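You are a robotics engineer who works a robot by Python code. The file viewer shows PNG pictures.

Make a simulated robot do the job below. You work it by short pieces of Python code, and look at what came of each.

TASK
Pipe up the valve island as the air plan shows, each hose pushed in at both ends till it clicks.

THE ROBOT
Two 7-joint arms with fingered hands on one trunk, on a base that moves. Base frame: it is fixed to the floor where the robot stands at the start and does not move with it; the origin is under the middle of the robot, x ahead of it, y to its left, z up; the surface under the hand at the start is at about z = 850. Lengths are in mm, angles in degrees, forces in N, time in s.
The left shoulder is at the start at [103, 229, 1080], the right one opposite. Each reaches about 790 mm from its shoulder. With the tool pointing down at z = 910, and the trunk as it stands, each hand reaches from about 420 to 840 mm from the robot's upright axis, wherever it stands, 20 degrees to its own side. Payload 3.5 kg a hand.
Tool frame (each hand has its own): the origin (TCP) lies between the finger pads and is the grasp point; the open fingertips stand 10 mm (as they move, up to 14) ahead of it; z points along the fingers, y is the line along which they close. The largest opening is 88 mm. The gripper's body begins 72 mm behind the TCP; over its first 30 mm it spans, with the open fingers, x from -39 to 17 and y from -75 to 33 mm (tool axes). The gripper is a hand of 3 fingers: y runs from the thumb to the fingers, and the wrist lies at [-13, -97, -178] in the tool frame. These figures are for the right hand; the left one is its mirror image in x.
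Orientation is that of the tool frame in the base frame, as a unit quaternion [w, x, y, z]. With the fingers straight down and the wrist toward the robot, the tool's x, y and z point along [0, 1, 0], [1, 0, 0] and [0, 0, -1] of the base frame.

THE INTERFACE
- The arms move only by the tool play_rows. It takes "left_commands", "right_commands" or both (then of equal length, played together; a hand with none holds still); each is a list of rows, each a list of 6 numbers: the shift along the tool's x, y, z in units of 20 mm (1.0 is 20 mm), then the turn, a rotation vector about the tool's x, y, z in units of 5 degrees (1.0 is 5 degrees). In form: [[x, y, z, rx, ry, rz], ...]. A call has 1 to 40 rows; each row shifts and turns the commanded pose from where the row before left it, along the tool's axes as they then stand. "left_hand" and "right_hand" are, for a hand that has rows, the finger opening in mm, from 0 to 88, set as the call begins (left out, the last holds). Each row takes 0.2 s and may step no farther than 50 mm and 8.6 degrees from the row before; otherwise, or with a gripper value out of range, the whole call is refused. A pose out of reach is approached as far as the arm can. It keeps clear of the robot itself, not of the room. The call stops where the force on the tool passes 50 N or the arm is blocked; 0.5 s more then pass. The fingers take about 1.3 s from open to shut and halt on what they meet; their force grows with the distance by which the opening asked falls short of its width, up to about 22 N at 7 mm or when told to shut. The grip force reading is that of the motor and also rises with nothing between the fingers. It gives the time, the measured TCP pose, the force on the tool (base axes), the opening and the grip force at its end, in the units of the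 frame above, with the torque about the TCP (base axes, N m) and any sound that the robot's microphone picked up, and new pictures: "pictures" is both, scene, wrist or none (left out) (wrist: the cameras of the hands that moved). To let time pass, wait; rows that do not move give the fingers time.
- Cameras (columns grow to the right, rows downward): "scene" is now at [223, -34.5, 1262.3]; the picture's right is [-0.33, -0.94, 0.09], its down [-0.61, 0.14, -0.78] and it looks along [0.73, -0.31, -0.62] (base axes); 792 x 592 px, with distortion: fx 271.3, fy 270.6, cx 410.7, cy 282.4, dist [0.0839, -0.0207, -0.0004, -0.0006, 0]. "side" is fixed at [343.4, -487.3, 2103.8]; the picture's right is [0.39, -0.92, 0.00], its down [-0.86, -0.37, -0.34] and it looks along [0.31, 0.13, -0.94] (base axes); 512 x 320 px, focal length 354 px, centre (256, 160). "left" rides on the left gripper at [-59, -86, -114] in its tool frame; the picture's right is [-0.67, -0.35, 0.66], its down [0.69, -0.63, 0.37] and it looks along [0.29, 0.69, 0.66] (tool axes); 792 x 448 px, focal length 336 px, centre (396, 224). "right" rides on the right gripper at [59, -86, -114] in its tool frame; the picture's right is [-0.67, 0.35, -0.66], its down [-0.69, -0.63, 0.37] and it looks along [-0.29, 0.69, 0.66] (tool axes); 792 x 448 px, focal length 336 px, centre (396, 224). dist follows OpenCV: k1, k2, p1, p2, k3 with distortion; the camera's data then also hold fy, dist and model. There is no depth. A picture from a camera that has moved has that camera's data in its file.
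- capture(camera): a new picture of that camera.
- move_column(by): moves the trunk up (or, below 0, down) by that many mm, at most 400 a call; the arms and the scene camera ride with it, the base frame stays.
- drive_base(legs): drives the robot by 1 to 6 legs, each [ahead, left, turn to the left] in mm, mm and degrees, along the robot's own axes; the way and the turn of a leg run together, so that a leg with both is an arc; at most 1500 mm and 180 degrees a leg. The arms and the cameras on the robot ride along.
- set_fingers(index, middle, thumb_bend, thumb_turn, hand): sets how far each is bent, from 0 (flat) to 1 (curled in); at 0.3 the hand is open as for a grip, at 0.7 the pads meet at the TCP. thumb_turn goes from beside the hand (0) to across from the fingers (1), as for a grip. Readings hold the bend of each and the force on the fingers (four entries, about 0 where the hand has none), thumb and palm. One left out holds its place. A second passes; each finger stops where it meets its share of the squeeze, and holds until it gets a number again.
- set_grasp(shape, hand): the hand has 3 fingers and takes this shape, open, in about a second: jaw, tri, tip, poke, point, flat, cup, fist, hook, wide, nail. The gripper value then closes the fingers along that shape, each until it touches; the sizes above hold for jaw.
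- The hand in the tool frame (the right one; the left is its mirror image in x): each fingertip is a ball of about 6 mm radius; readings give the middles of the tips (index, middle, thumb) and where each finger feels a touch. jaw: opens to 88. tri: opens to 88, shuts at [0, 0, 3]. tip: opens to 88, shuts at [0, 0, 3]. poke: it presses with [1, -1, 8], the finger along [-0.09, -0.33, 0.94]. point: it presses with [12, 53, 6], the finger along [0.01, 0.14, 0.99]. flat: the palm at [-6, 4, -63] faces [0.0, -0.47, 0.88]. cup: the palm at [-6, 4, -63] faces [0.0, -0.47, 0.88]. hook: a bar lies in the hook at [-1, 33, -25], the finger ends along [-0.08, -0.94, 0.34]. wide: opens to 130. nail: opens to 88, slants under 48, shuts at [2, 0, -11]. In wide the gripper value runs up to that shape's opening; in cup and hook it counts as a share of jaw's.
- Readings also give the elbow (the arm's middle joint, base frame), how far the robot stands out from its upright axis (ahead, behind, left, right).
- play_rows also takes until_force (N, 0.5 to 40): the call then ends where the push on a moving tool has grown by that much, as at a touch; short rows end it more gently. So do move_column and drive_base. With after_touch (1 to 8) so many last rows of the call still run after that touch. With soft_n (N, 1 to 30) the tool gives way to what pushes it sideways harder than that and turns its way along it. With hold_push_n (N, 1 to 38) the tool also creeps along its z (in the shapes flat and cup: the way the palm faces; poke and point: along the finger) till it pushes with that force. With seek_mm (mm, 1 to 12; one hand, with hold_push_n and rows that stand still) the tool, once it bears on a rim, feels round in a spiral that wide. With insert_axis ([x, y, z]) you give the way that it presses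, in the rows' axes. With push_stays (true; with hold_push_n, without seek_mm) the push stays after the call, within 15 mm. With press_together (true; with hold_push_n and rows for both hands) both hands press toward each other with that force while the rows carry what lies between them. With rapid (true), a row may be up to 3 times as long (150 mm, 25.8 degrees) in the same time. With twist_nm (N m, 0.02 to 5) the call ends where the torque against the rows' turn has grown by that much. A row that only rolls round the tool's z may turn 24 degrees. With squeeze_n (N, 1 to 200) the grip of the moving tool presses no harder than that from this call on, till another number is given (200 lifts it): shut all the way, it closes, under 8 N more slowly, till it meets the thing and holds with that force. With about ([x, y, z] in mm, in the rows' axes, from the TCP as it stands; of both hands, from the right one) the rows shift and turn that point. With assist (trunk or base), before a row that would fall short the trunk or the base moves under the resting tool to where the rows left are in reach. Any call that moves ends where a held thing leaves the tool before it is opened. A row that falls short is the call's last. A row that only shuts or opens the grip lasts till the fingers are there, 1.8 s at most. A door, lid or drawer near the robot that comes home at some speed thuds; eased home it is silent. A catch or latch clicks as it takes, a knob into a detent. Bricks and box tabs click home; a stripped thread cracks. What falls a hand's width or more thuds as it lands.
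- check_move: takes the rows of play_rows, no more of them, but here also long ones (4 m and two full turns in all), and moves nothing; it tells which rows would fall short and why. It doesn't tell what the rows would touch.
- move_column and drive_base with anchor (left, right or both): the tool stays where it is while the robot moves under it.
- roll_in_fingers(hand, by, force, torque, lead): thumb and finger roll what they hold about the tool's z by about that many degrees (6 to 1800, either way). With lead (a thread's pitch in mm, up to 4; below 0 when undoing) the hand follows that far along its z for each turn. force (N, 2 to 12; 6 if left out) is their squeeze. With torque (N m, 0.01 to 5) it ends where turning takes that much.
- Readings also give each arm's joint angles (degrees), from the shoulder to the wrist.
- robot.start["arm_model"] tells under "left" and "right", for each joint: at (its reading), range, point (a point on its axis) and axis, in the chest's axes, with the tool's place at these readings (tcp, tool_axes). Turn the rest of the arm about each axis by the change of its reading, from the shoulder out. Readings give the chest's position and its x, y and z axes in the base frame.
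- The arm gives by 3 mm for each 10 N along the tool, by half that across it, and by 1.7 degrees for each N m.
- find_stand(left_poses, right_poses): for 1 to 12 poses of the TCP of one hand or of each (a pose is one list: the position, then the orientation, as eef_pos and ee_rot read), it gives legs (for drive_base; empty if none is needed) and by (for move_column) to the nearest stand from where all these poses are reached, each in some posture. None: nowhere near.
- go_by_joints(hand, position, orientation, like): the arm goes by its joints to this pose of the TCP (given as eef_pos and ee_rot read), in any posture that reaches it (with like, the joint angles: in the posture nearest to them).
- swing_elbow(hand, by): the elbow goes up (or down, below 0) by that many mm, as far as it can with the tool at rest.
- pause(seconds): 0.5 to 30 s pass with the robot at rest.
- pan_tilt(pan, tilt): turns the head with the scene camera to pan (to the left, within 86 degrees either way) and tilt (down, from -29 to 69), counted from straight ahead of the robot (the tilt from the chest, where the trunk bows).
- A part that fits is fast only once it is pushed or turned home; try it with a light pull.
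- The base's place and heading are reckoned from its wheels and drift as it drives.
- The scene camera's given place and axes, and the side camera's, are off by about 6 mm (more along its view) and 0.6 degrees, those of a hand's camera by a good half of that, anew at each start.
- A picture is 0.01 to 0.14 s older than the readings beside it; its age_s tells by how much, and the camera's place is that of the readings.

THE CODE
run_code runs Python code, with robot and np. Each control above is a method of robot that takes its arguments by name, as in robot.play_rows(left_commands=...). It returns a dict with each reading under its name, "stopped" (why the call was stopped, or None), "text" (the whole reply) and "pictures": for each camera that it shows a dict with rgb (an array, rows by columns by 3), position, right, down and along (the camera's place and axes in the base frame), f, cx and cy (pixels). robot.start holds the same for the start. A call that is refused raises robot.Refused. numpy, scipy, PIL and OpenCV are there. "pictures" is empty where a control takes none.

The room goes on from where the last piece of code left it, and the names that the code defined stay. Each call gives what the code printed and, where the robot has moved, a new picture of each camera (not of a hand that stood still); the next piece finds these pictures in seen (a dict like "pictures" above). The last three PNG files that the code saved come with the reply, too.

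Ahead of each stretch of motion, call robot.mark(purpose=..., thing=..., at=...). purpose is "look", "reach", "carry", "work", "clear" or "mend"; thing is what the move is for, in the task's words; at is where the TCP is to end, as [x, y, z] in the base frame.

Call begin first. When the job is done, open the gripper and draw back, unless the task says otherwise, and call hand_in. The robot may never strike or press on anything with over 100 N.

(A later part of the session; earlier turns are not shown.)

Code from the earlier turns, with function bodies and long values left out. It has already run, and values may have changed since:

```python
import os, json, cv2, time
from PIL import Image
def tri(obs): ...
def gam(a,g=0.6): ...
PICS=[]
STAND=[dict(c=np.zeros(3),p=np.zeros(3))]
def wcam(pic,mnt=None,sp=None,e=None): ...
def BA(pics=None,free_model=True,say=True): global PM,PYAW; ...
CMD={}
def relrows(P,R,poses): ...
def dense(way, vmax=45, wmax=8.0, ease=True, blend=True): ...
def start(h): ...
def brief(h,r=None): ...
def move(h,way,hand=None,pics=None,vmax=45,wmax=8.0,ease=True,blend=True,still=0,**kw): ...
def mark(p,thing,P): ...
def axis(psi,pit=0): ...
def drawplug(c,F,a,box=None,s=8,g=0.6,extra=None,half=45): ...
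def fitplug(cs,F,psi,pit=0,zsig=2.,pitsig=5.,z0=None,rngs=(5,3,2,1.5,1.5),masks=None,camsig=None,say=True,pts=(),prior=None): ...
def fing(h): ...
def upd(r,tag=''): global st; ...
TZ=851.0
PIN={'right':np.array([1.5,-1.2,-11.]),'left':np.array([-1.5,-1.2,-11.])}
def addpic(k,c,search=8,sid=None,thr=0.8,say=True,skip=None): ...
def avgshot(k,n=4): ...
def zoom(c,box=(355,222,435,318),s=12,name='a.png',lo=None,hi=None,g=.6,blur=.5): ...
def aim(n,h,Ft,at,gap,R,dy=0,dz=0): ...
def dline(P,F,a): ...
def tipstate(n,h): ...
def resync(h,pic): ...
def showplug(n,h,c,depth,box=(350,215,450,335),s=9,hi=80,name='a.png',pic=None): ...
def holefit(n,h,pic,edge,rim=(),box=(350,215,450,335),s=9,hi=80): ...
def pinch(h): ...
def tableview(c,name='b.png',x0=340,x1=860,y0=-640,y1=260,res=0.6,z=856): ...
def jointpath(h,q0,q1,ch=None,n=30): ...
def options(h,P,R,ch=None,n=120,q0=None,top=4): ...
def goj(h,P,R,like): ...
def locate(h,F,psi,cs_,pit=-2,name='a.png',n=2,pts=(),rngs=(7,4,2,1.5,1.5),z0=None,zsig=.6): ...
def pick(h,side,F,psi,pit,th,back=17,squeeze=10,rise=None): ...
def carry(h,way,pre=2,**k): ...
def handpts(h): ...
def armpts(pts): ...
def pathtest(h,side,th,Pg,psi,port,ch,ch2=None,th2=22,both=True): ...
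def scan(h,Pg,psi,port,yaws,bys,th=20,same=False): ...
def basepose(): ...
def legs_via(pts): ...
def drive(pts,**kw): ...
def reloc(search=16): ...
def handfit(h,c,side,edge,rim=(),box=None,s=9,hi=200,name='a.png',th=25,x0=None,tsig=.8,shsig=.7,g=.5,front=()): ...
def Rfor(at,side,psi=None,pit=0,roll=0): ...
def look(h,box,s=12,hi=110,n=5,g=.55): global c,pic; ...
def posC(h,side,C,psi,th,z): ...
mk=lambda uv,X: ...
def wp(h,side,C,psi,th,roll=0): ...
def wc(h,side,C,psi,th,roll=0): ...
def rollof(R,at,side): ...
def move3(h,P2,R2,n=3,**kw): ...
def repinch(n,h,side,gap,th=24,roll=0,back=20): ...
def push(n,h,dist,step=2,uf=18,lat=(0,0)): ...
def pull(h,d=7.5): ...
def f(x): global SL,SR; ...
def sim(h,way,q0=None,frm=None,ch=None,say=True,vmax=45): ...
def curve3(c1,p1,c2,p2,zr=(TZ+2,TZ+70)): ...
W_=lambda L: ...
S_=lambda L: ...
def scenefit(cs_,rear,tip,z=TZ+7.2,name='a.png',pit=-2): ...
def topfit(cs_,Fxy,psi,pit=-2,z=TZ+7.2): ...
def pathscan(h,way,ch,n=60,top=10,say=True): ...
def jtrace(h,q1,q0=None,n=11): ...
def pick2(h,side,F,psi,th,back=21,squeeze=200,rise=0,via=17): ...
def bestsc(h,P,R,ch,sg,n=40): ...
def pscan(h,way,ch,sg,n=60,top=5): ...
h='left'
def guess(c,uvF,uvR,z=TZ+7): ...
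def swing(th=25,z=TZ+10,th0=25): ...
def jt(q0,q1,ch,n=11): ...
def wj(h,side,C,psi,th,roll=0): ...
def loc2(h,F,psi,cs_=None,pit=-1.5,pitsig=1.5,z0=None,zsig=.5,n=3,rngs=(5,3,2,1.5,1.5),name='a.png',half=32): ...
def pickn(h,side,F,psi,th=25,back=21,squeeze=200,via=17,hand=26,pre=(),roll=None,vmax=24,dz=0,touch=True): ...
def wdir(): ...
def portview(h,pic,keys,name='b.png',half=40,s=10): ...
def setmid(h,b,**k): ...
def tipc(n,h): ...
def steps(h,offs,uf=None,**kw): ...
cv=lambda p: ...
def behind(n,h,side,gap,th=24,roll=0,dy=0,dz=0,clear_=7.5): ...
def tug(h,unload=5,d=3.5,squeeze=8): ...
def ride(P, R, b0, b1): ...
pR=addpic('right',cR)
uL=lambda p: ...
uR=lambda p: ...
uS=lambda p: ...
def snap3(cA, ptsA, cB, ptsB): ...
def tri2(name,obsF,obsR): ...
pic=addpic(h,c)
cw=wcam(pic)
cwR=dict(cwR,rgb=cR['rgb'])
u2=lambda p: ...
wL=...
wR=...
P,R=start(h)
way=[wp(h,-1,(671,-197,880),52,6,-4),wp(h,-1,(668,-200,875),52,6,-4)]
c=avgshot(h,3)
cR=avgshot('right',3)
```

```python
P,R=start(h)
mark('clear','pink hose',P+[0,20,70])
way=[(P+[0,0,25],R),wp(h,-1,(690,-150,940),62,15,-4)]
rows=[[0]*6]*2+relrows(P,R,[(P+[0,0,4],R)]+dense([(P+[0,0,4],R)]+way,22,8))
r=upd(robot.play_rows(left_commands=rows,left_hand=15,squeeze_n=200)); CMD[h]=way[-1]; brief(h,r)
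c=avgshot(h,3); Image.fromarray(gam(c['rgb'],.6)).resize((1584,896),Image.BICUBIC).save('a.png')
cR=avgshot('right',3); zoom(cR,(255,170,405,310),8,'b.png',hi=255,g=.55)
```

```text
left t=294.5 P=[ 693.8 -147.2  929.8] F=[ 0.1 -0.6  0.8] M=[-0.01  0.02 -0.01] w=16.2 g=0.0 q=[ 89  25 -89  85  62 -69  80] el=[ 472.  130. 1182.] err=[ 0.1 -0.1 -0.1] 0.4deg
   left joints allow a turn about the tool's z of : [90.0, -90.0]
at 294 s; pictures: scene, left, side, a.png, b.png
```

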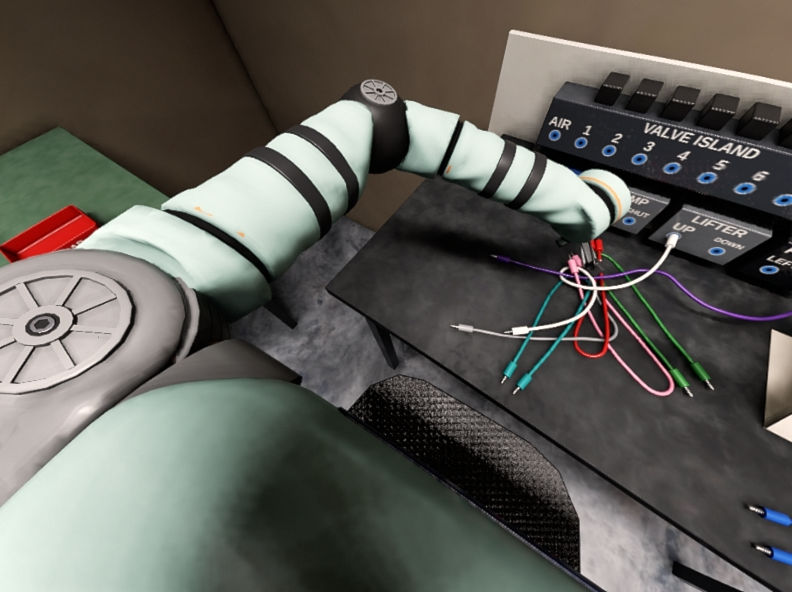

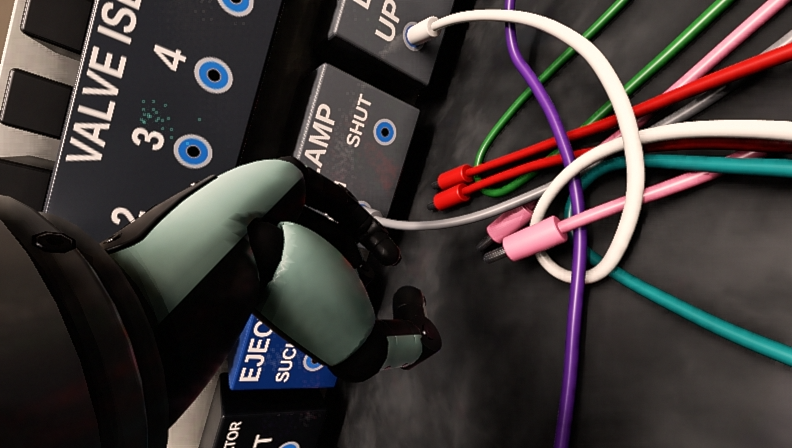

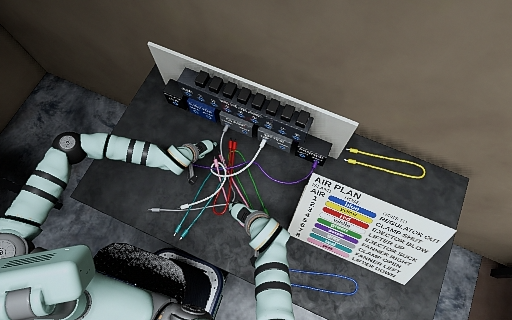

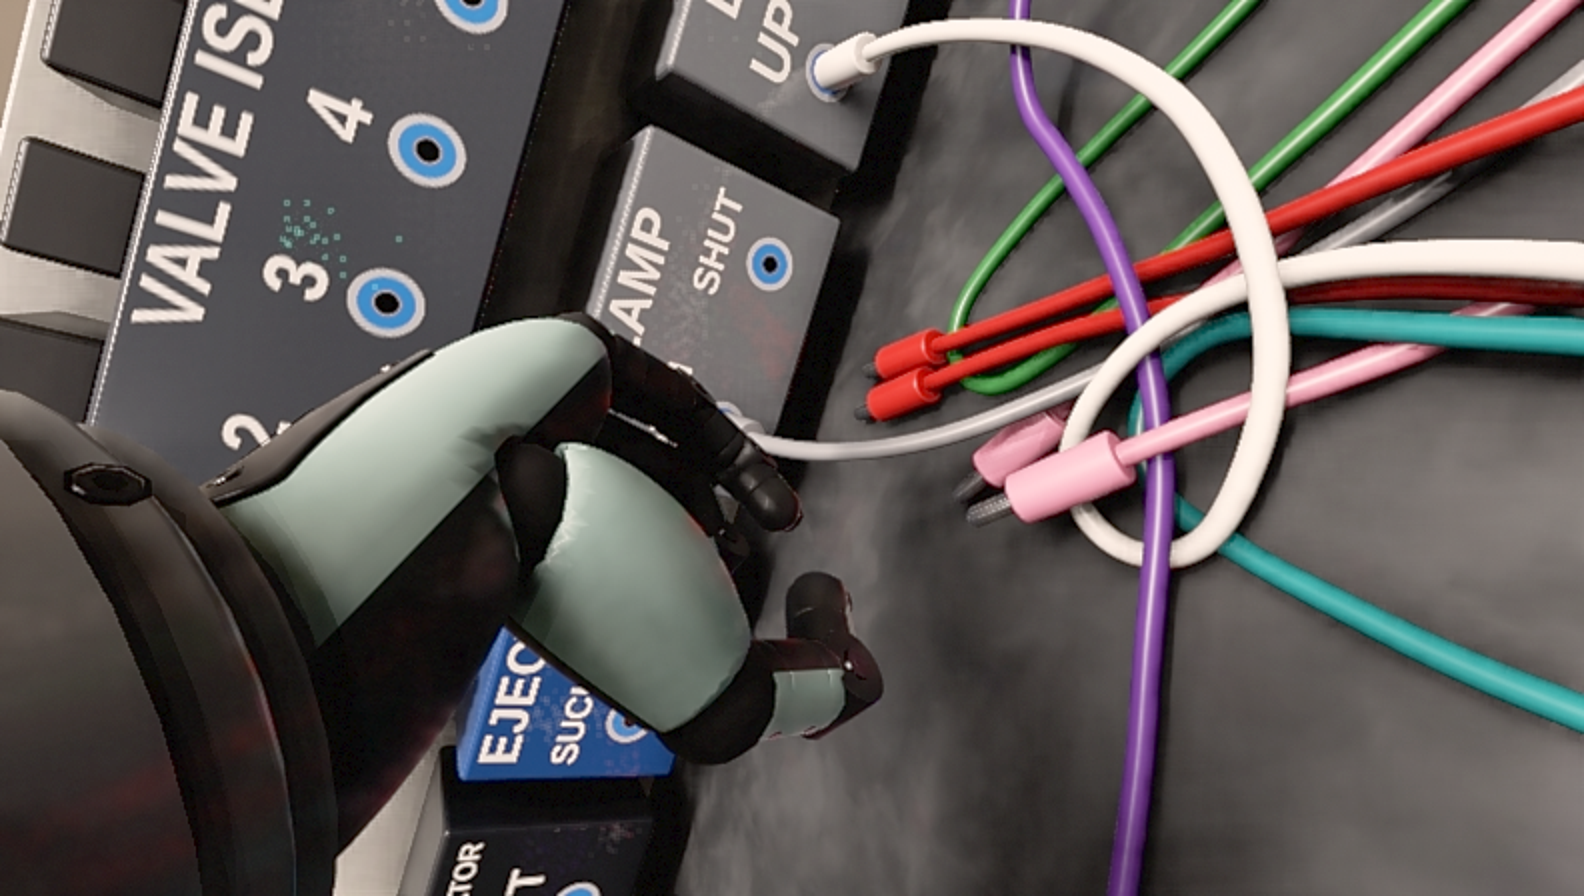

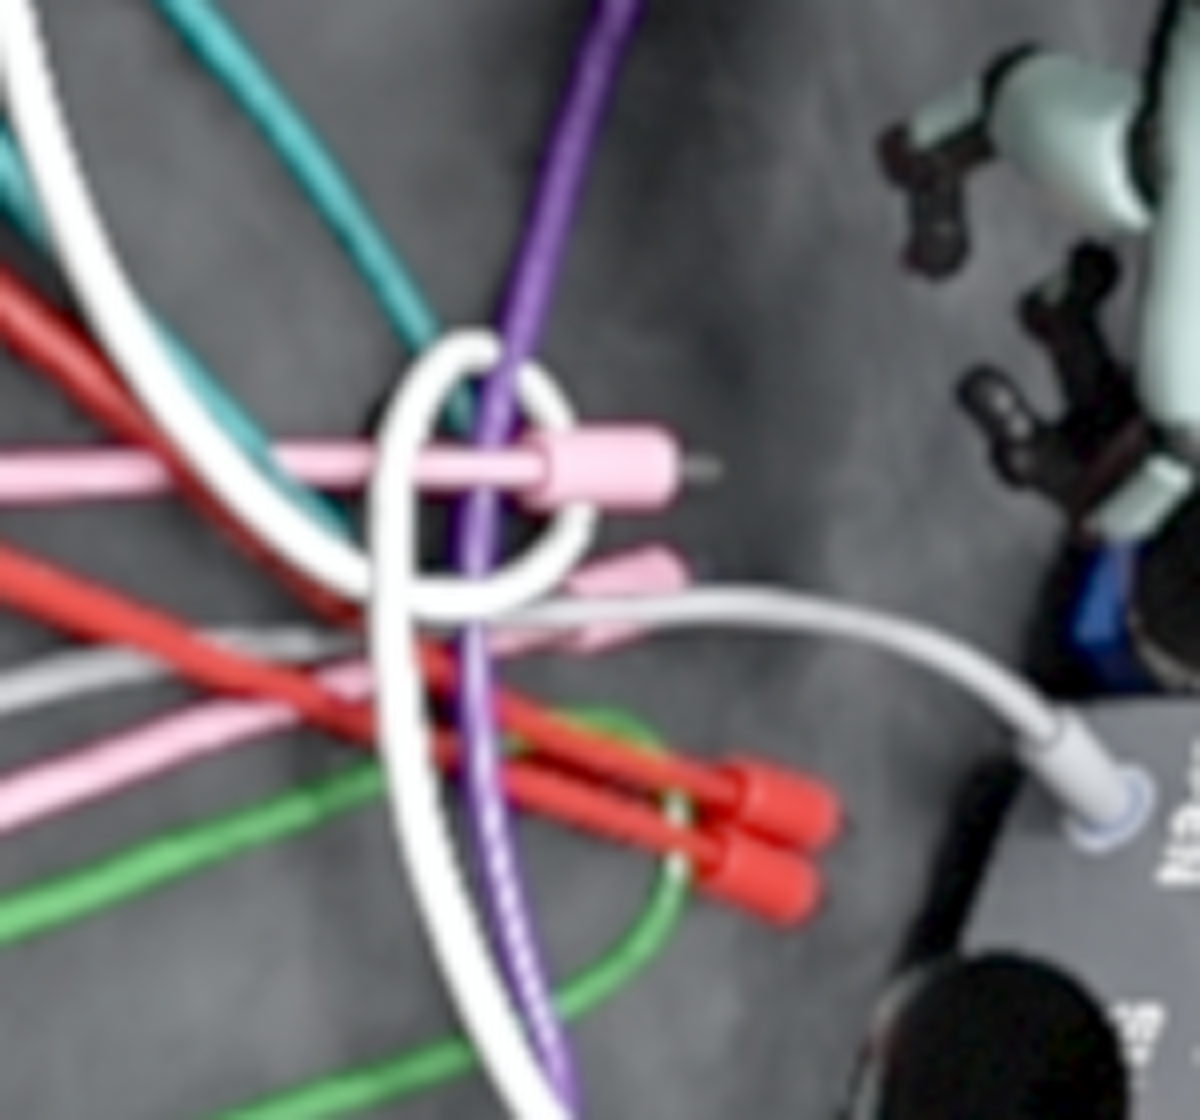

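```python
pic=addpic(h,c); BA([p for p in PICS if p['s']==len(STAND)-1],free_model=False); resync(h,pic); cw=wcam(pic); cwR=dict(wcam(pR),rgb=cR['rgb'])
cs_=wcam(addpic('scene',avgshot('scene',4),say=False))
print('white'); W3=snap3(cw,[u2(p) for p in [(1245,200),(1270,300),(1268,410),(1235,505),(1185,552),(1125,550),(1085,510),(1075,430),(1115,370),(1170,322),(1260,280)]],cwR,[uR(p) for p in [(400,760),(390,590),(393,470),(420,380),(470,345),(535,385),(570,430),(578,520),(530,585),(470,603),(390,590)]])
print('purple'); snap3(cw,[u2(p) for p in [(1130,850),(1150,650),(1157,552),(1160,440),(1140,330),(1110,240)]],cwR,[uR(p) for p in [(625,0),(540,250),(505,365),(483,465),(472,605),(480,760)]]);
print('pink plug',tri([(cw,u2((1018,500))),(cwR,uR((672,465)))]),tri([(cw,u2((1120,458))),(cwR,uR((545,467)))]))
tableview(cs_,'b.png',380,860,-560,200,0.55)
```

```text
left 4 ports; offset [-0.  -0.6  0.3] spread [0.  0.6 0.4] ncc 0.82 {'3': ([-0.8, 0.0], 0.93, 0.84), '4': ([-0.4, -0.1], 0.94, 1.0), 'SUCK': ([-1.2, 0.7], 0.82, 0.54), 'SHUT': ([-0.5, 0.6], 0.95, 1.0)}
rms 0.29 panel [ 827.05   -1.04 1027.82  902.8 ] +- [0. 0. 0. 0.] pitch -49.97 stand [ 1.2   2.32 -0.57] +- [0.42 0.76 0.07]
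white
[ 655. -249.   32.] 0.4
[ 647. -229.   27.] 0.3
[ 645. -208.   17.] 0.2
[ 653. -188.    2.] 0.2
[ 656. -175.   10.] 0.3
[ 670. -171.   10.] 0.1
[ 681. -177.   13.] 0.1
[ 683. -196.   25.] 1.3
[ 680. -213.   22.] 0.1
[ 669. -225.   23.] 0.1
[ 652. -234.   24.] 1.4
purple
[ 646. -109.   13.] 0.2
[ 657. -150.    8.] 0.2
[ 664. -173.    7.] 0.1
[ 669. -199.   12.] 0.3
[ 681. -225.   15.] 0.3
[ 690. -245.   25.] 3.5
pink plug (array([ 690.92, -174.64,  880.28]), [array([-2. , -0.5]), array([-0.6, -0.3])]) (array([ 670.66, -191.56,  873.66]), [array([-0.5, -0.2]), array([-0.1, -0.1])])
at 294 s; pictures: b.png
```

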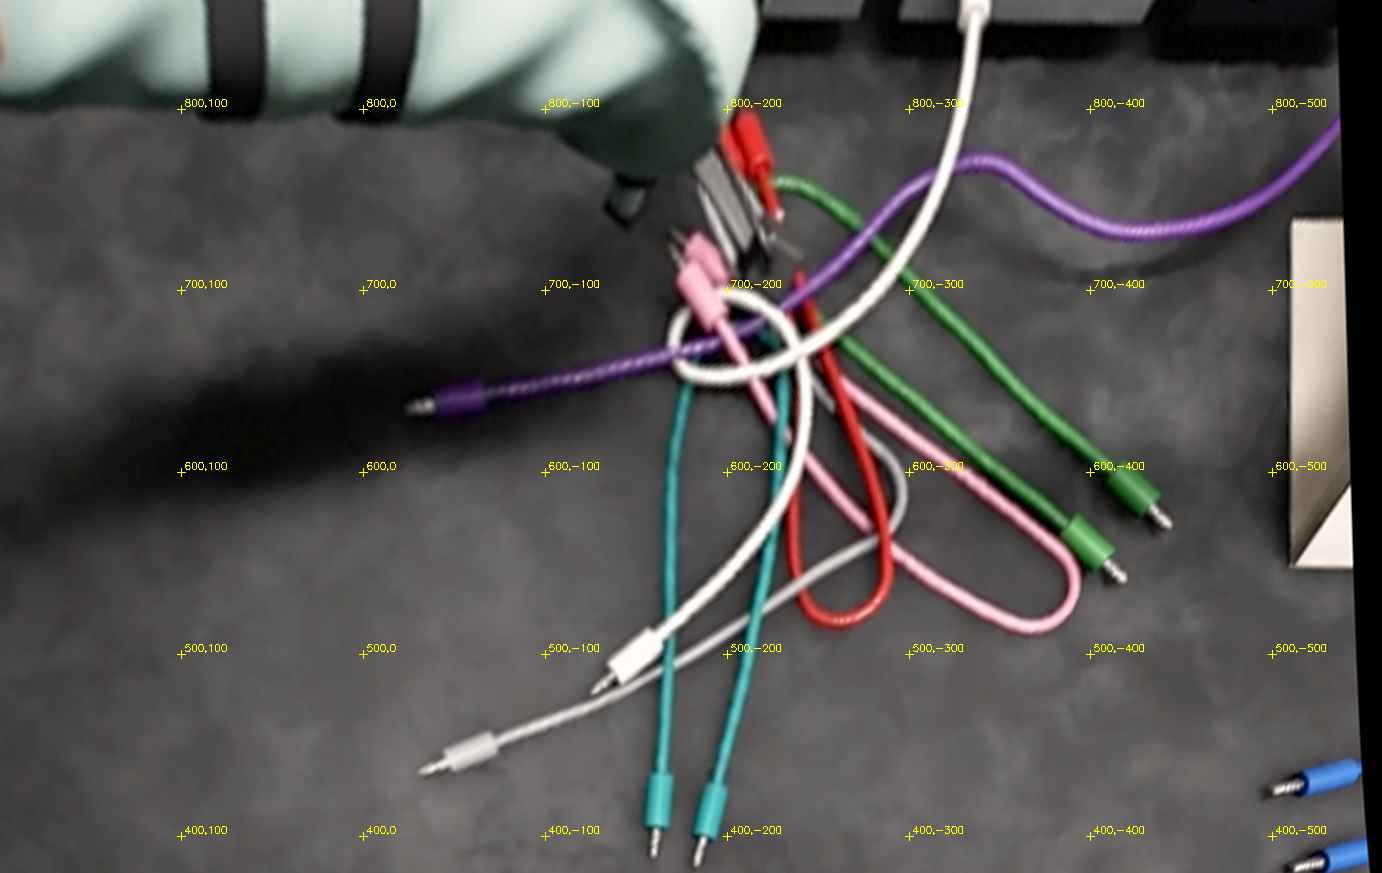

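```python
import inspect, time
names=[k for k,v in globals().items() if callable(v) and getattr(v,'__module__',None) in (None,'__main__',__name__) and not k.startswith('_')]
pS=addpic('scene',avgshot('scene',3)); cwS=wcam(pS)
pR=addpic('right',avgshot('right',4)); cwR=wcam(pR)
pL=addpic('left',avgshot('left',4)); cwL=wcam(pL)
zoom(pR['c'],(155,110,505,380),4,'a.png',hi=200,g=.6)
Image.fromarray(cv2.resize(gam(pS['c']['rgb'],.7),None,fx=1.8,fy=1.8,interpolation=cv2.INTER_CUBIC)).save('b.png')
Image.fromarray(cv2.resize(gam(pL['c']['rgb'],.6),None,fx=1.8,fy=1.8,interpolation=cv2.INTER_CUBIC)).save('c.png')
```

```text
scene 11 ports; offset [ 0.   0.6 -0.3] spread [0.  0.1 0.1] ncc 0.92 
right 2 ports; offset [-0.  -0.1 -0.9] spread [0.  0.1 0.1] ncc 0.93 {'7': ([-0.0, -0.8], 0.95, 1.0), 'DOWN': ([-0.2, -1.1], 0.93, 1.0)}
left 4 ports; offset [-0.  -0.5  0.2] spread [0.  0.5 0.3] ncc 0.85 {'3': ([-0.7, -0.0], 0.93, 0.83), '4': ([-0.3, -0.1], 0.93, 1.0), 'SUCK': ([-1.0, 0.6], 0.85, 0.53), 'SHUT': ([-0.4, 0.5], 0.95, 1.0)}
at 294 s; pictures: a.png, b.png, c.png
```

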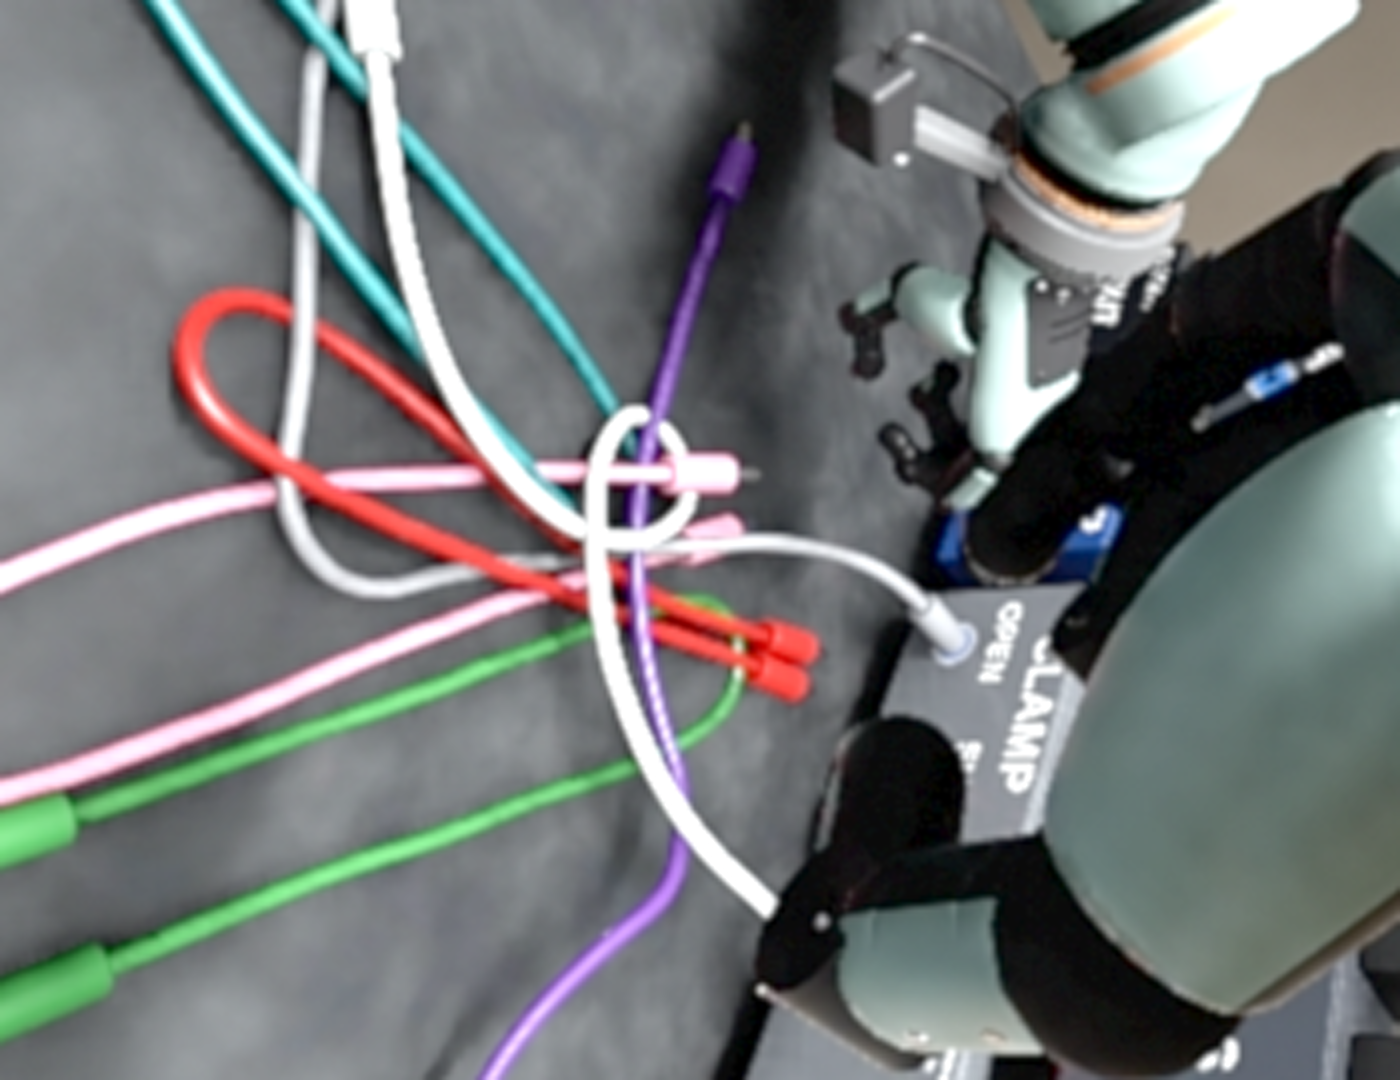

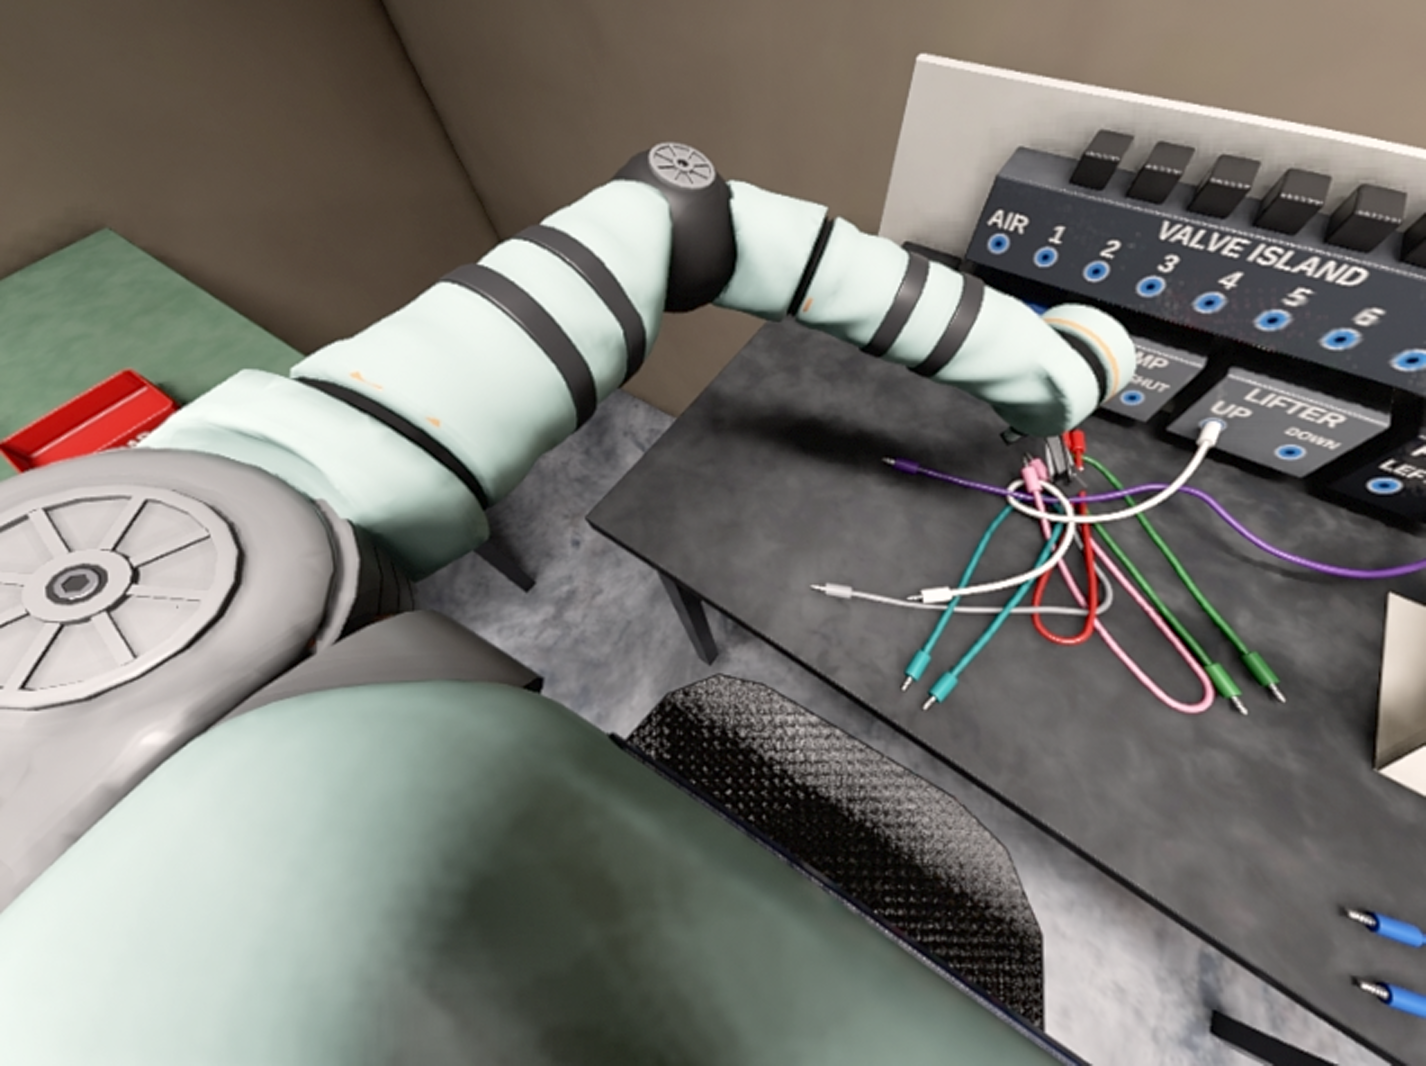

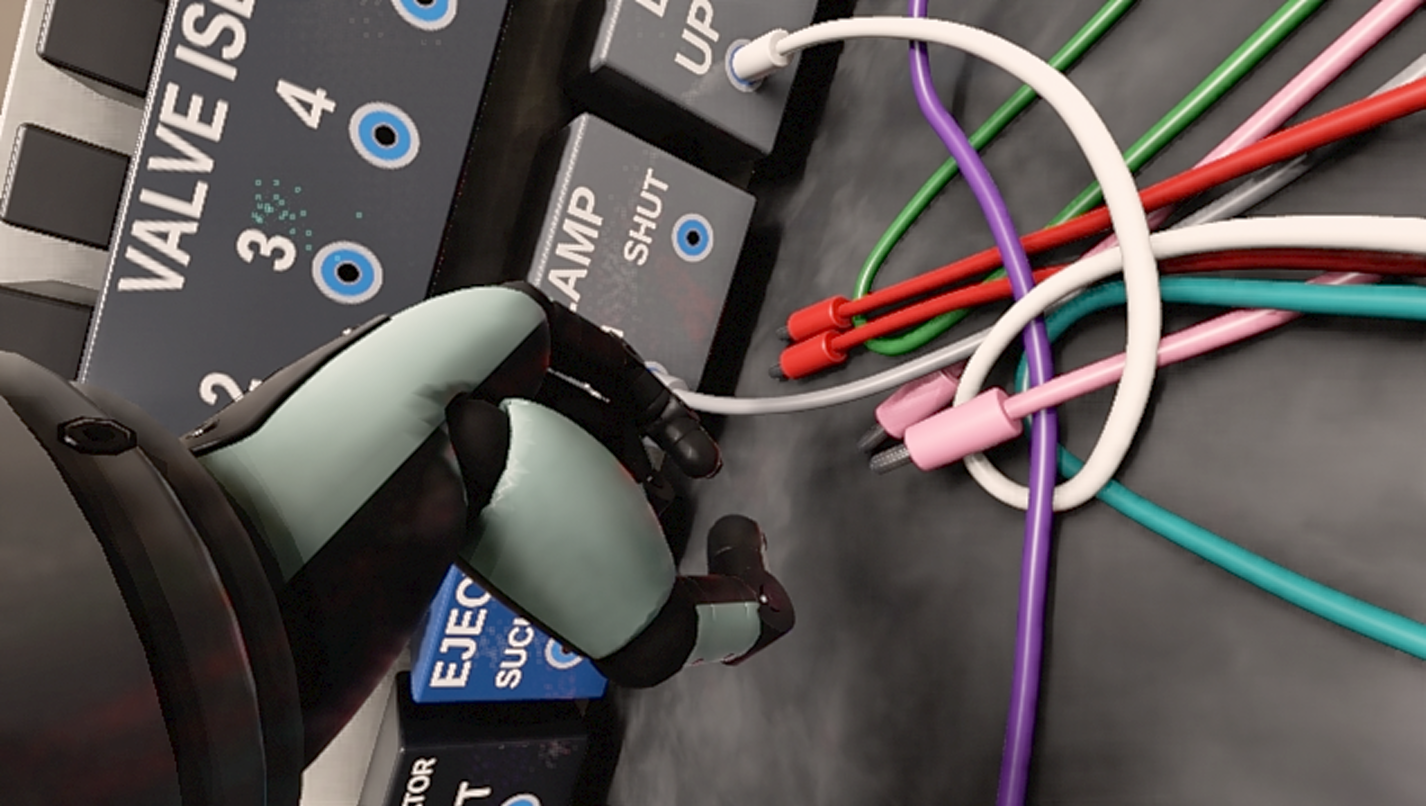

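```python
tableview(cwS,'a.png',340,860,-600,100,0.6)
tableview(cwR,'b.png',500,860,-400,0,0.35,z=860)
```

```text
at 294 s; pictures: a.png, b.png
```

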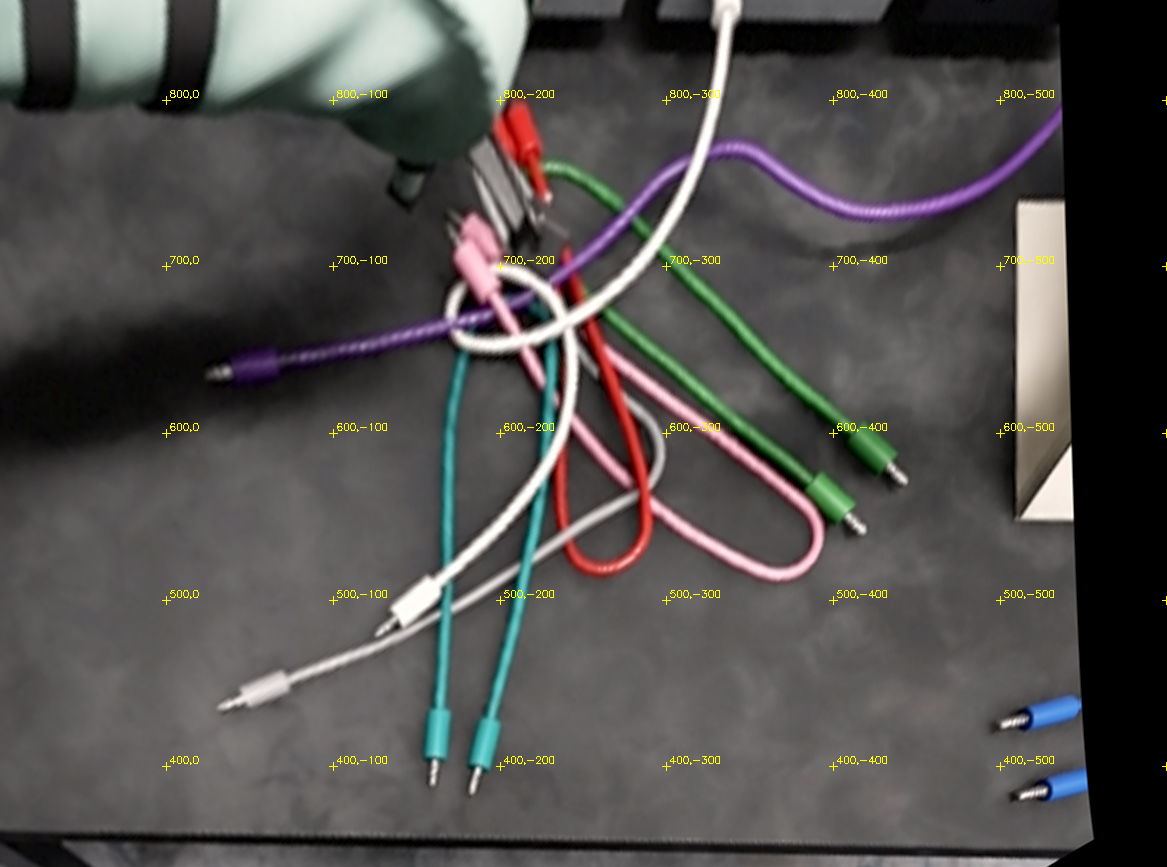

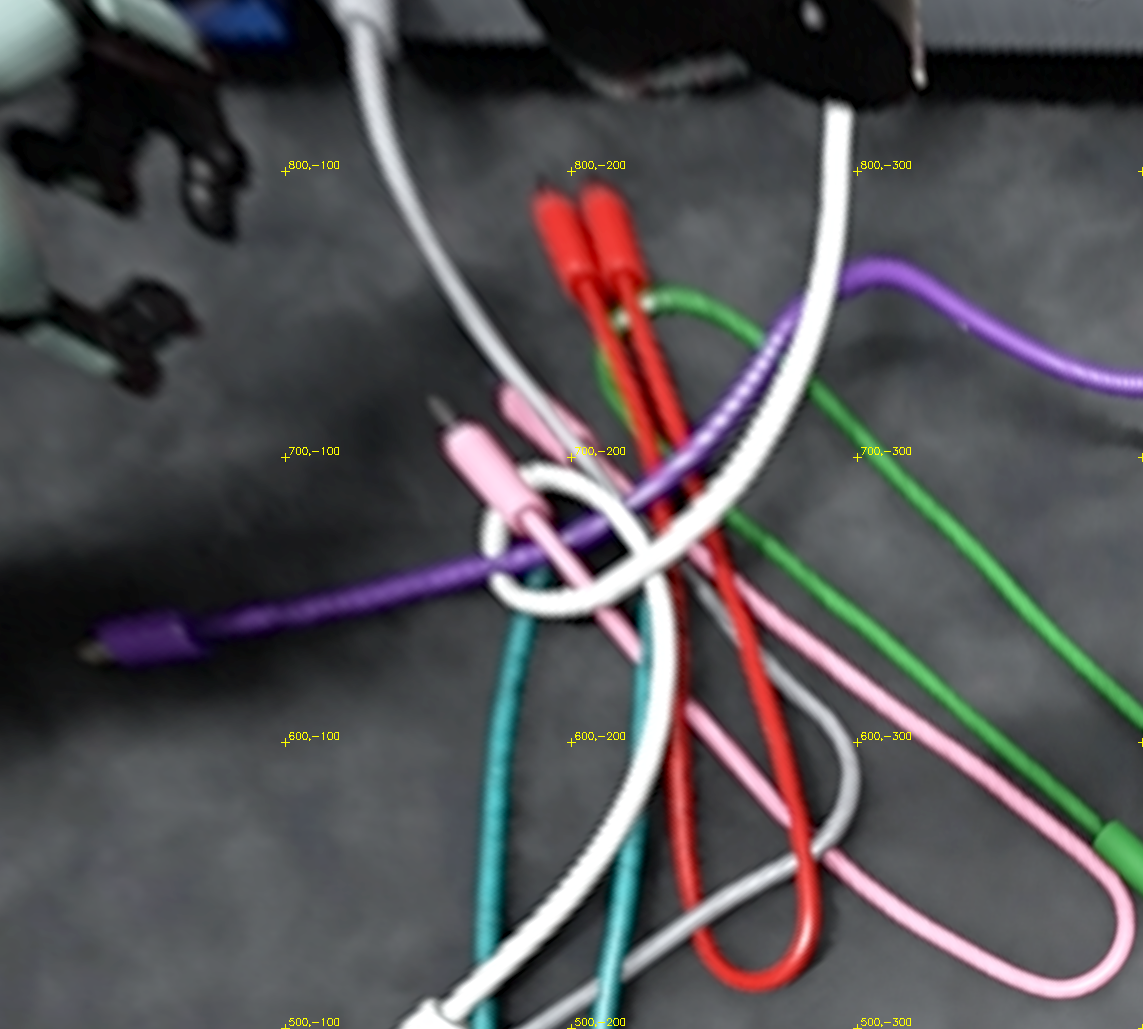

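```python
h='left'
F0,psi0,pit0=fitplug([cwS,cwR],np.array([637.,-39,858]),100,-1.5,zsig=.7,pitsig=1.5)
Image.fromarray(np.hstack([drawplug(c_,F0,axis(psi0,pit0),half=32) for c_ in (cwS,cwR)])).save('a.png')
C=F0-10*axis(psi0); C[2]=TZ+9.5
way=[wp(h,-1,C+[0,0,30],psi0,20,-3),wp(h,-1,C,psi0,20,-3),wp(h,-1,[655,-130,TZ+12],100,20,-3),wp(h,-1,[659,-166,TZ+22],100,20,-3)]
sim(h,way)
```

```text
plug [637.  -38.1 858. ] psi 95.8 pit -1.9 cam shifts [ 0.2 -0.1 -0.1 -0.2]
0 q [  80   28  -89   93   71 -108  121] minscore 49 lim 49 arm 174 hand 52 body 232
1 q [  77   26  -91   89   66 -105  120] minscore 49 lim 49 arm 147 hand 22 body 234
2 q [  80    8  -88   69   71 -107  120] minscore 31 lim 31 arm 147 hand 23 body 193
3 q [  85    2  -91   60   75 -104  118] minscore 25 lim 25 arm 159 hand 34 body 177
at 294 s; pictures: a.png
```

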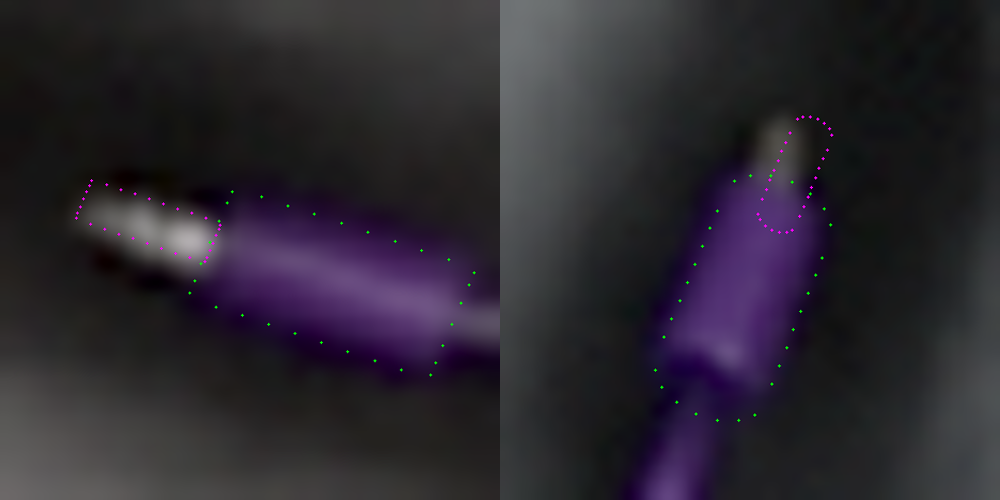

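```python
psi0=99.; C=F0-11*axis(psi0); C[2]=TZ+9.5
mark('mend','purple hose, caught in the white hose',wp(h,-1,C,psi0,20,-3)[0])
r=move(h,[wp(h,-1,C+[8,-20,55],psi0-6,20,-3),wp(h,-1,C+[0,0,27],psi0,20,-3)],hand=26,vmax=36)
F1,psi1,pit1=loc2(h,F0,psi0,cwS)
```

```text
left t=296.3 P=[639.  -44.6 877.5] F=[-0.3  0.  -0.6] M=[-0.02  0.07 -0.03] w=25.4 g=0.1 q=[  86   26  -96   92   76 -107  128] el=[ 472.  141. 1163.] err=[-0.6 -1.  -0.3] 0.5deg
   left joints allow a turn about the tool's z of : [150.0, -40.0]
plug [637.8 -38.  857.5] psi 96.9 pit -1.4 cam shifts [ 0.1  0.   0.3 -0.1]
at 296 s; pictures: scene, left, side, a.png
```

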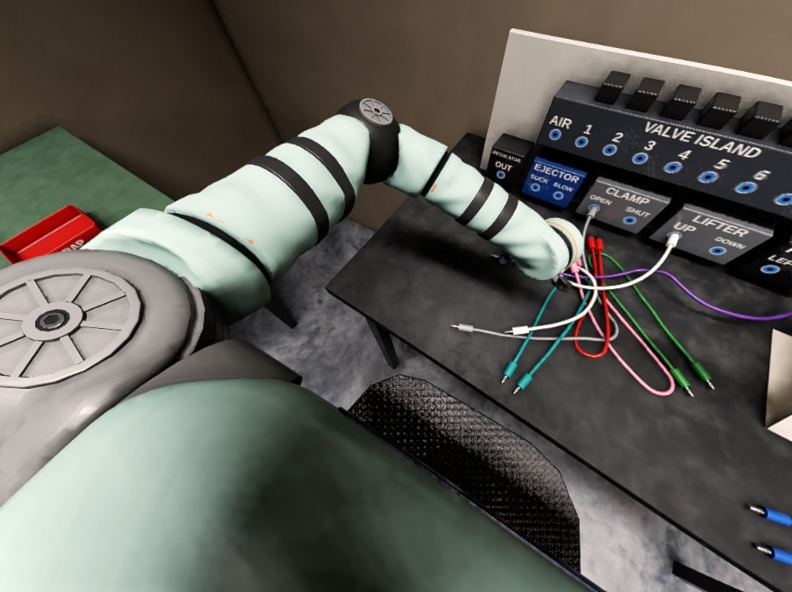

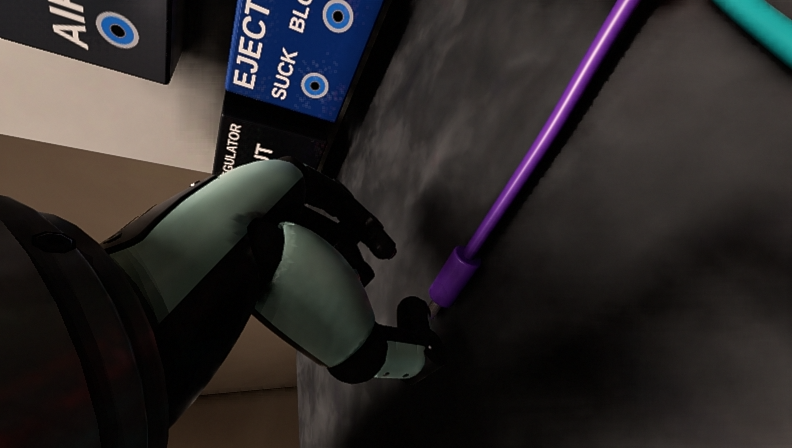

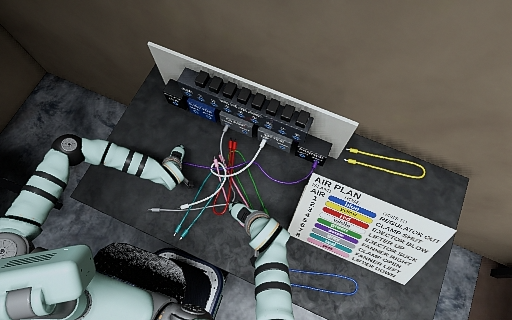

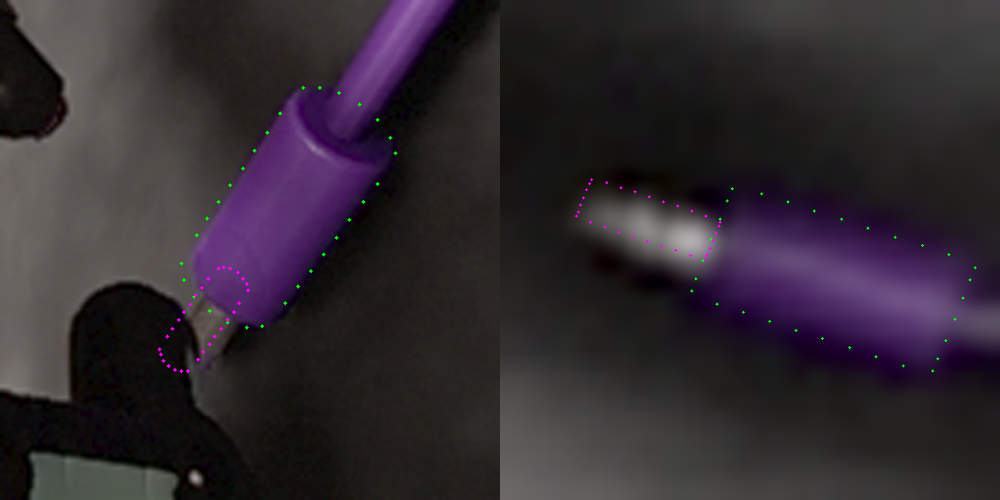

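```python
F1=F1+[-.6,0,0]
r=pickn(h,-1,F1,100,th=20,back=10,via=0,squeeze=200,vmax=14)
```

```text
left t=297.2 P=[638.8 -43.1 850.9] F=[ 0.4 -0.6  0.8] M=[0.04 0.04 0.02] w=25.4 g=0.1 q=[  83   24  -97   89   73 -105  128] el=[ 470.  138. 1146.] err=[-0.9 -0.7  0.1] 0.2deg
   left joints allow a turn about the tool's z of : [140.0, -40.0]
left t=298.7 P=[638.7 -43.5 848.1] F=[ 0.4 -0.2  0.3] M=[-0.03  0.02 -0.01] w=25.5 g=0.0 q=[  82   24  -97   88   72 -104  128] el=[ 467.  141. 1145.] err=[-1.  -1.1  4.3] 0.2deg
  STOPPED: stopped in row 5 (left hand): the force on the tool changed by as much as was asked; the commanded pose now lies on the row's line, as far along as the tool got
   left_touch : [None, None, [-5.8, -16.1, -4.5]]
   left joints allow a turn about the tool's z of : [140.0, -40.0]
   stopped in row 5 (left hand) : the force on the tool changed by as much as was asked; the commanded pose now lies on the row's line, as far along as the tool got
  pinch height 7.3 tips [7.4, 37.9, 6.5]
left t=300.3 P=[638.4 -43.8 847. ] F=[ 0.8 -0.6  0.2] M=[ 0.03  0.01 -0.01] w=8.7 g=9.8 q=[  82   24  -97   88   72 -104  128] el=[ 467.  141. 1145.] err=[-0.7 -1.2 -1.5] 0.1deg
   left_mean force : [-0.21, 0.04, 0.81]
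   left_touch : [[-2.1, 4.9, -10.8], None, [-2.3, -8.6, -11.8]]
   right_mean force : [0.03, -0.11, -0.03]
   left joints allow a turn about the tool's z of : [140.0, -40.0]
  tips [[-3.0, 8.7, -10.5], [6.8, -3.0, -45.8], [-2.1, -12.9, -12.0]] ff [7.2, 0.0, 0.0, 0.0, 7.2, 0.1] touch [[-2.1, 4.9, -10.8], None, [-2.3, -8.6, -11.8]]
at 300 s; pictures: scene, left, side
```

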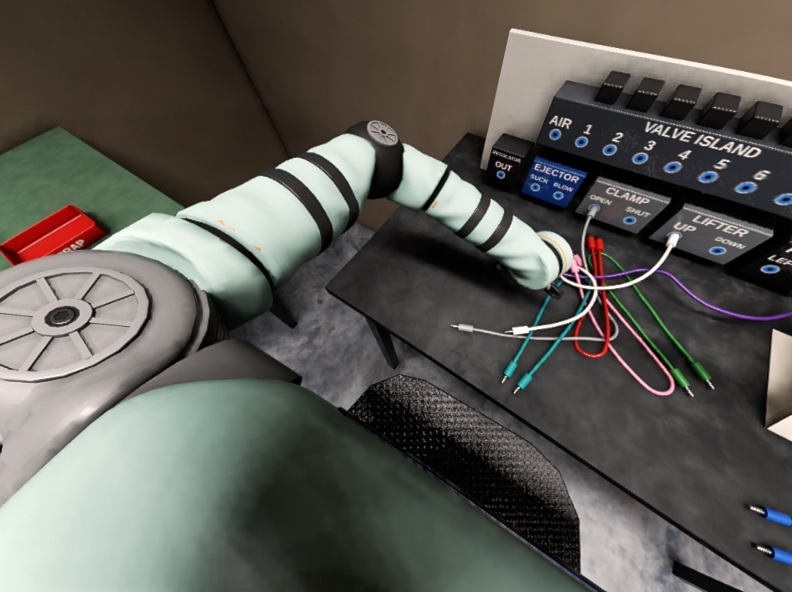

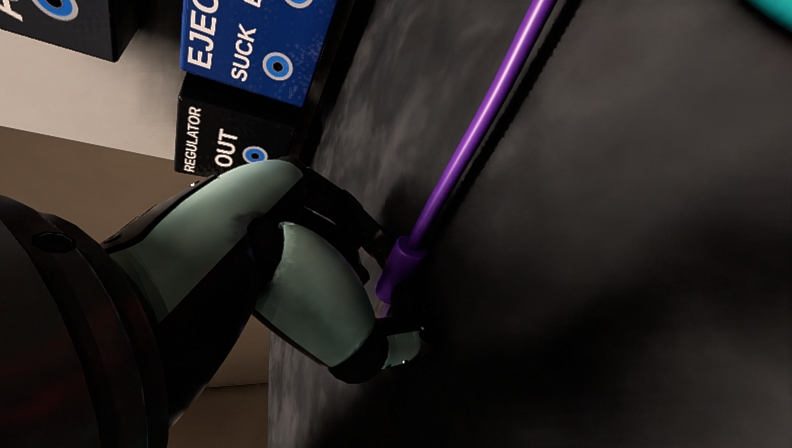

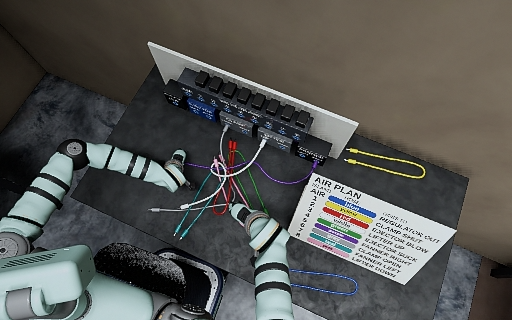

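```python
def pile(box=(225,160,435,330),s=6,name='a.png'):
    global pR,cwR
    pR=addpic('right',avgshot('right',3),say=False); cwR=wcam(pR); zoom(pR['c'],box,s,name,hi=200,g=.6)
way=[wp(h,-1,[641,-60,TZ+12],100,20,-3),wp(h,-1,[654,-128,TZ+14],101,20,-3)]
mark('mend','purple hose, fed back out of the white hose',wp(h,-1,[660,-168,TZ+22],101,20,-3)[0])
r=move(h,way,vmax=14); fing(h)
pile()
```

```text
left t=302.2 P=[ 653.1 -122.3  854.1] F=[-0.6  0.8 -0.8] M=[0.   0.01 0.  ] w=7.9 g=9.9 q=[  84    9  -93   71   76 -105  123] el=[ 467.   60. 1133.] err=[-1.6  0.3 -1.2] 0.3deg
   left_touch : [[-1.7, 4.9, -11.3], None, [-2.3, -9.1, -11.7]]
   left joints allow a turn about the tool's z of : [120.0, -40.0]
  tips [[-3.4, 8.4, -9.8], [7.1, -2.0, -49.1], [-0.3, -13.0, -12.3]] ff [7.7, 0.0, 0.0, 0.1, 7.9, 0.0] touch [[-1.7, 4.9, -11.3], None, [-2.3, -9.1, -11.7]]
at 302 s; pictures: scene, left, side, a.png
```

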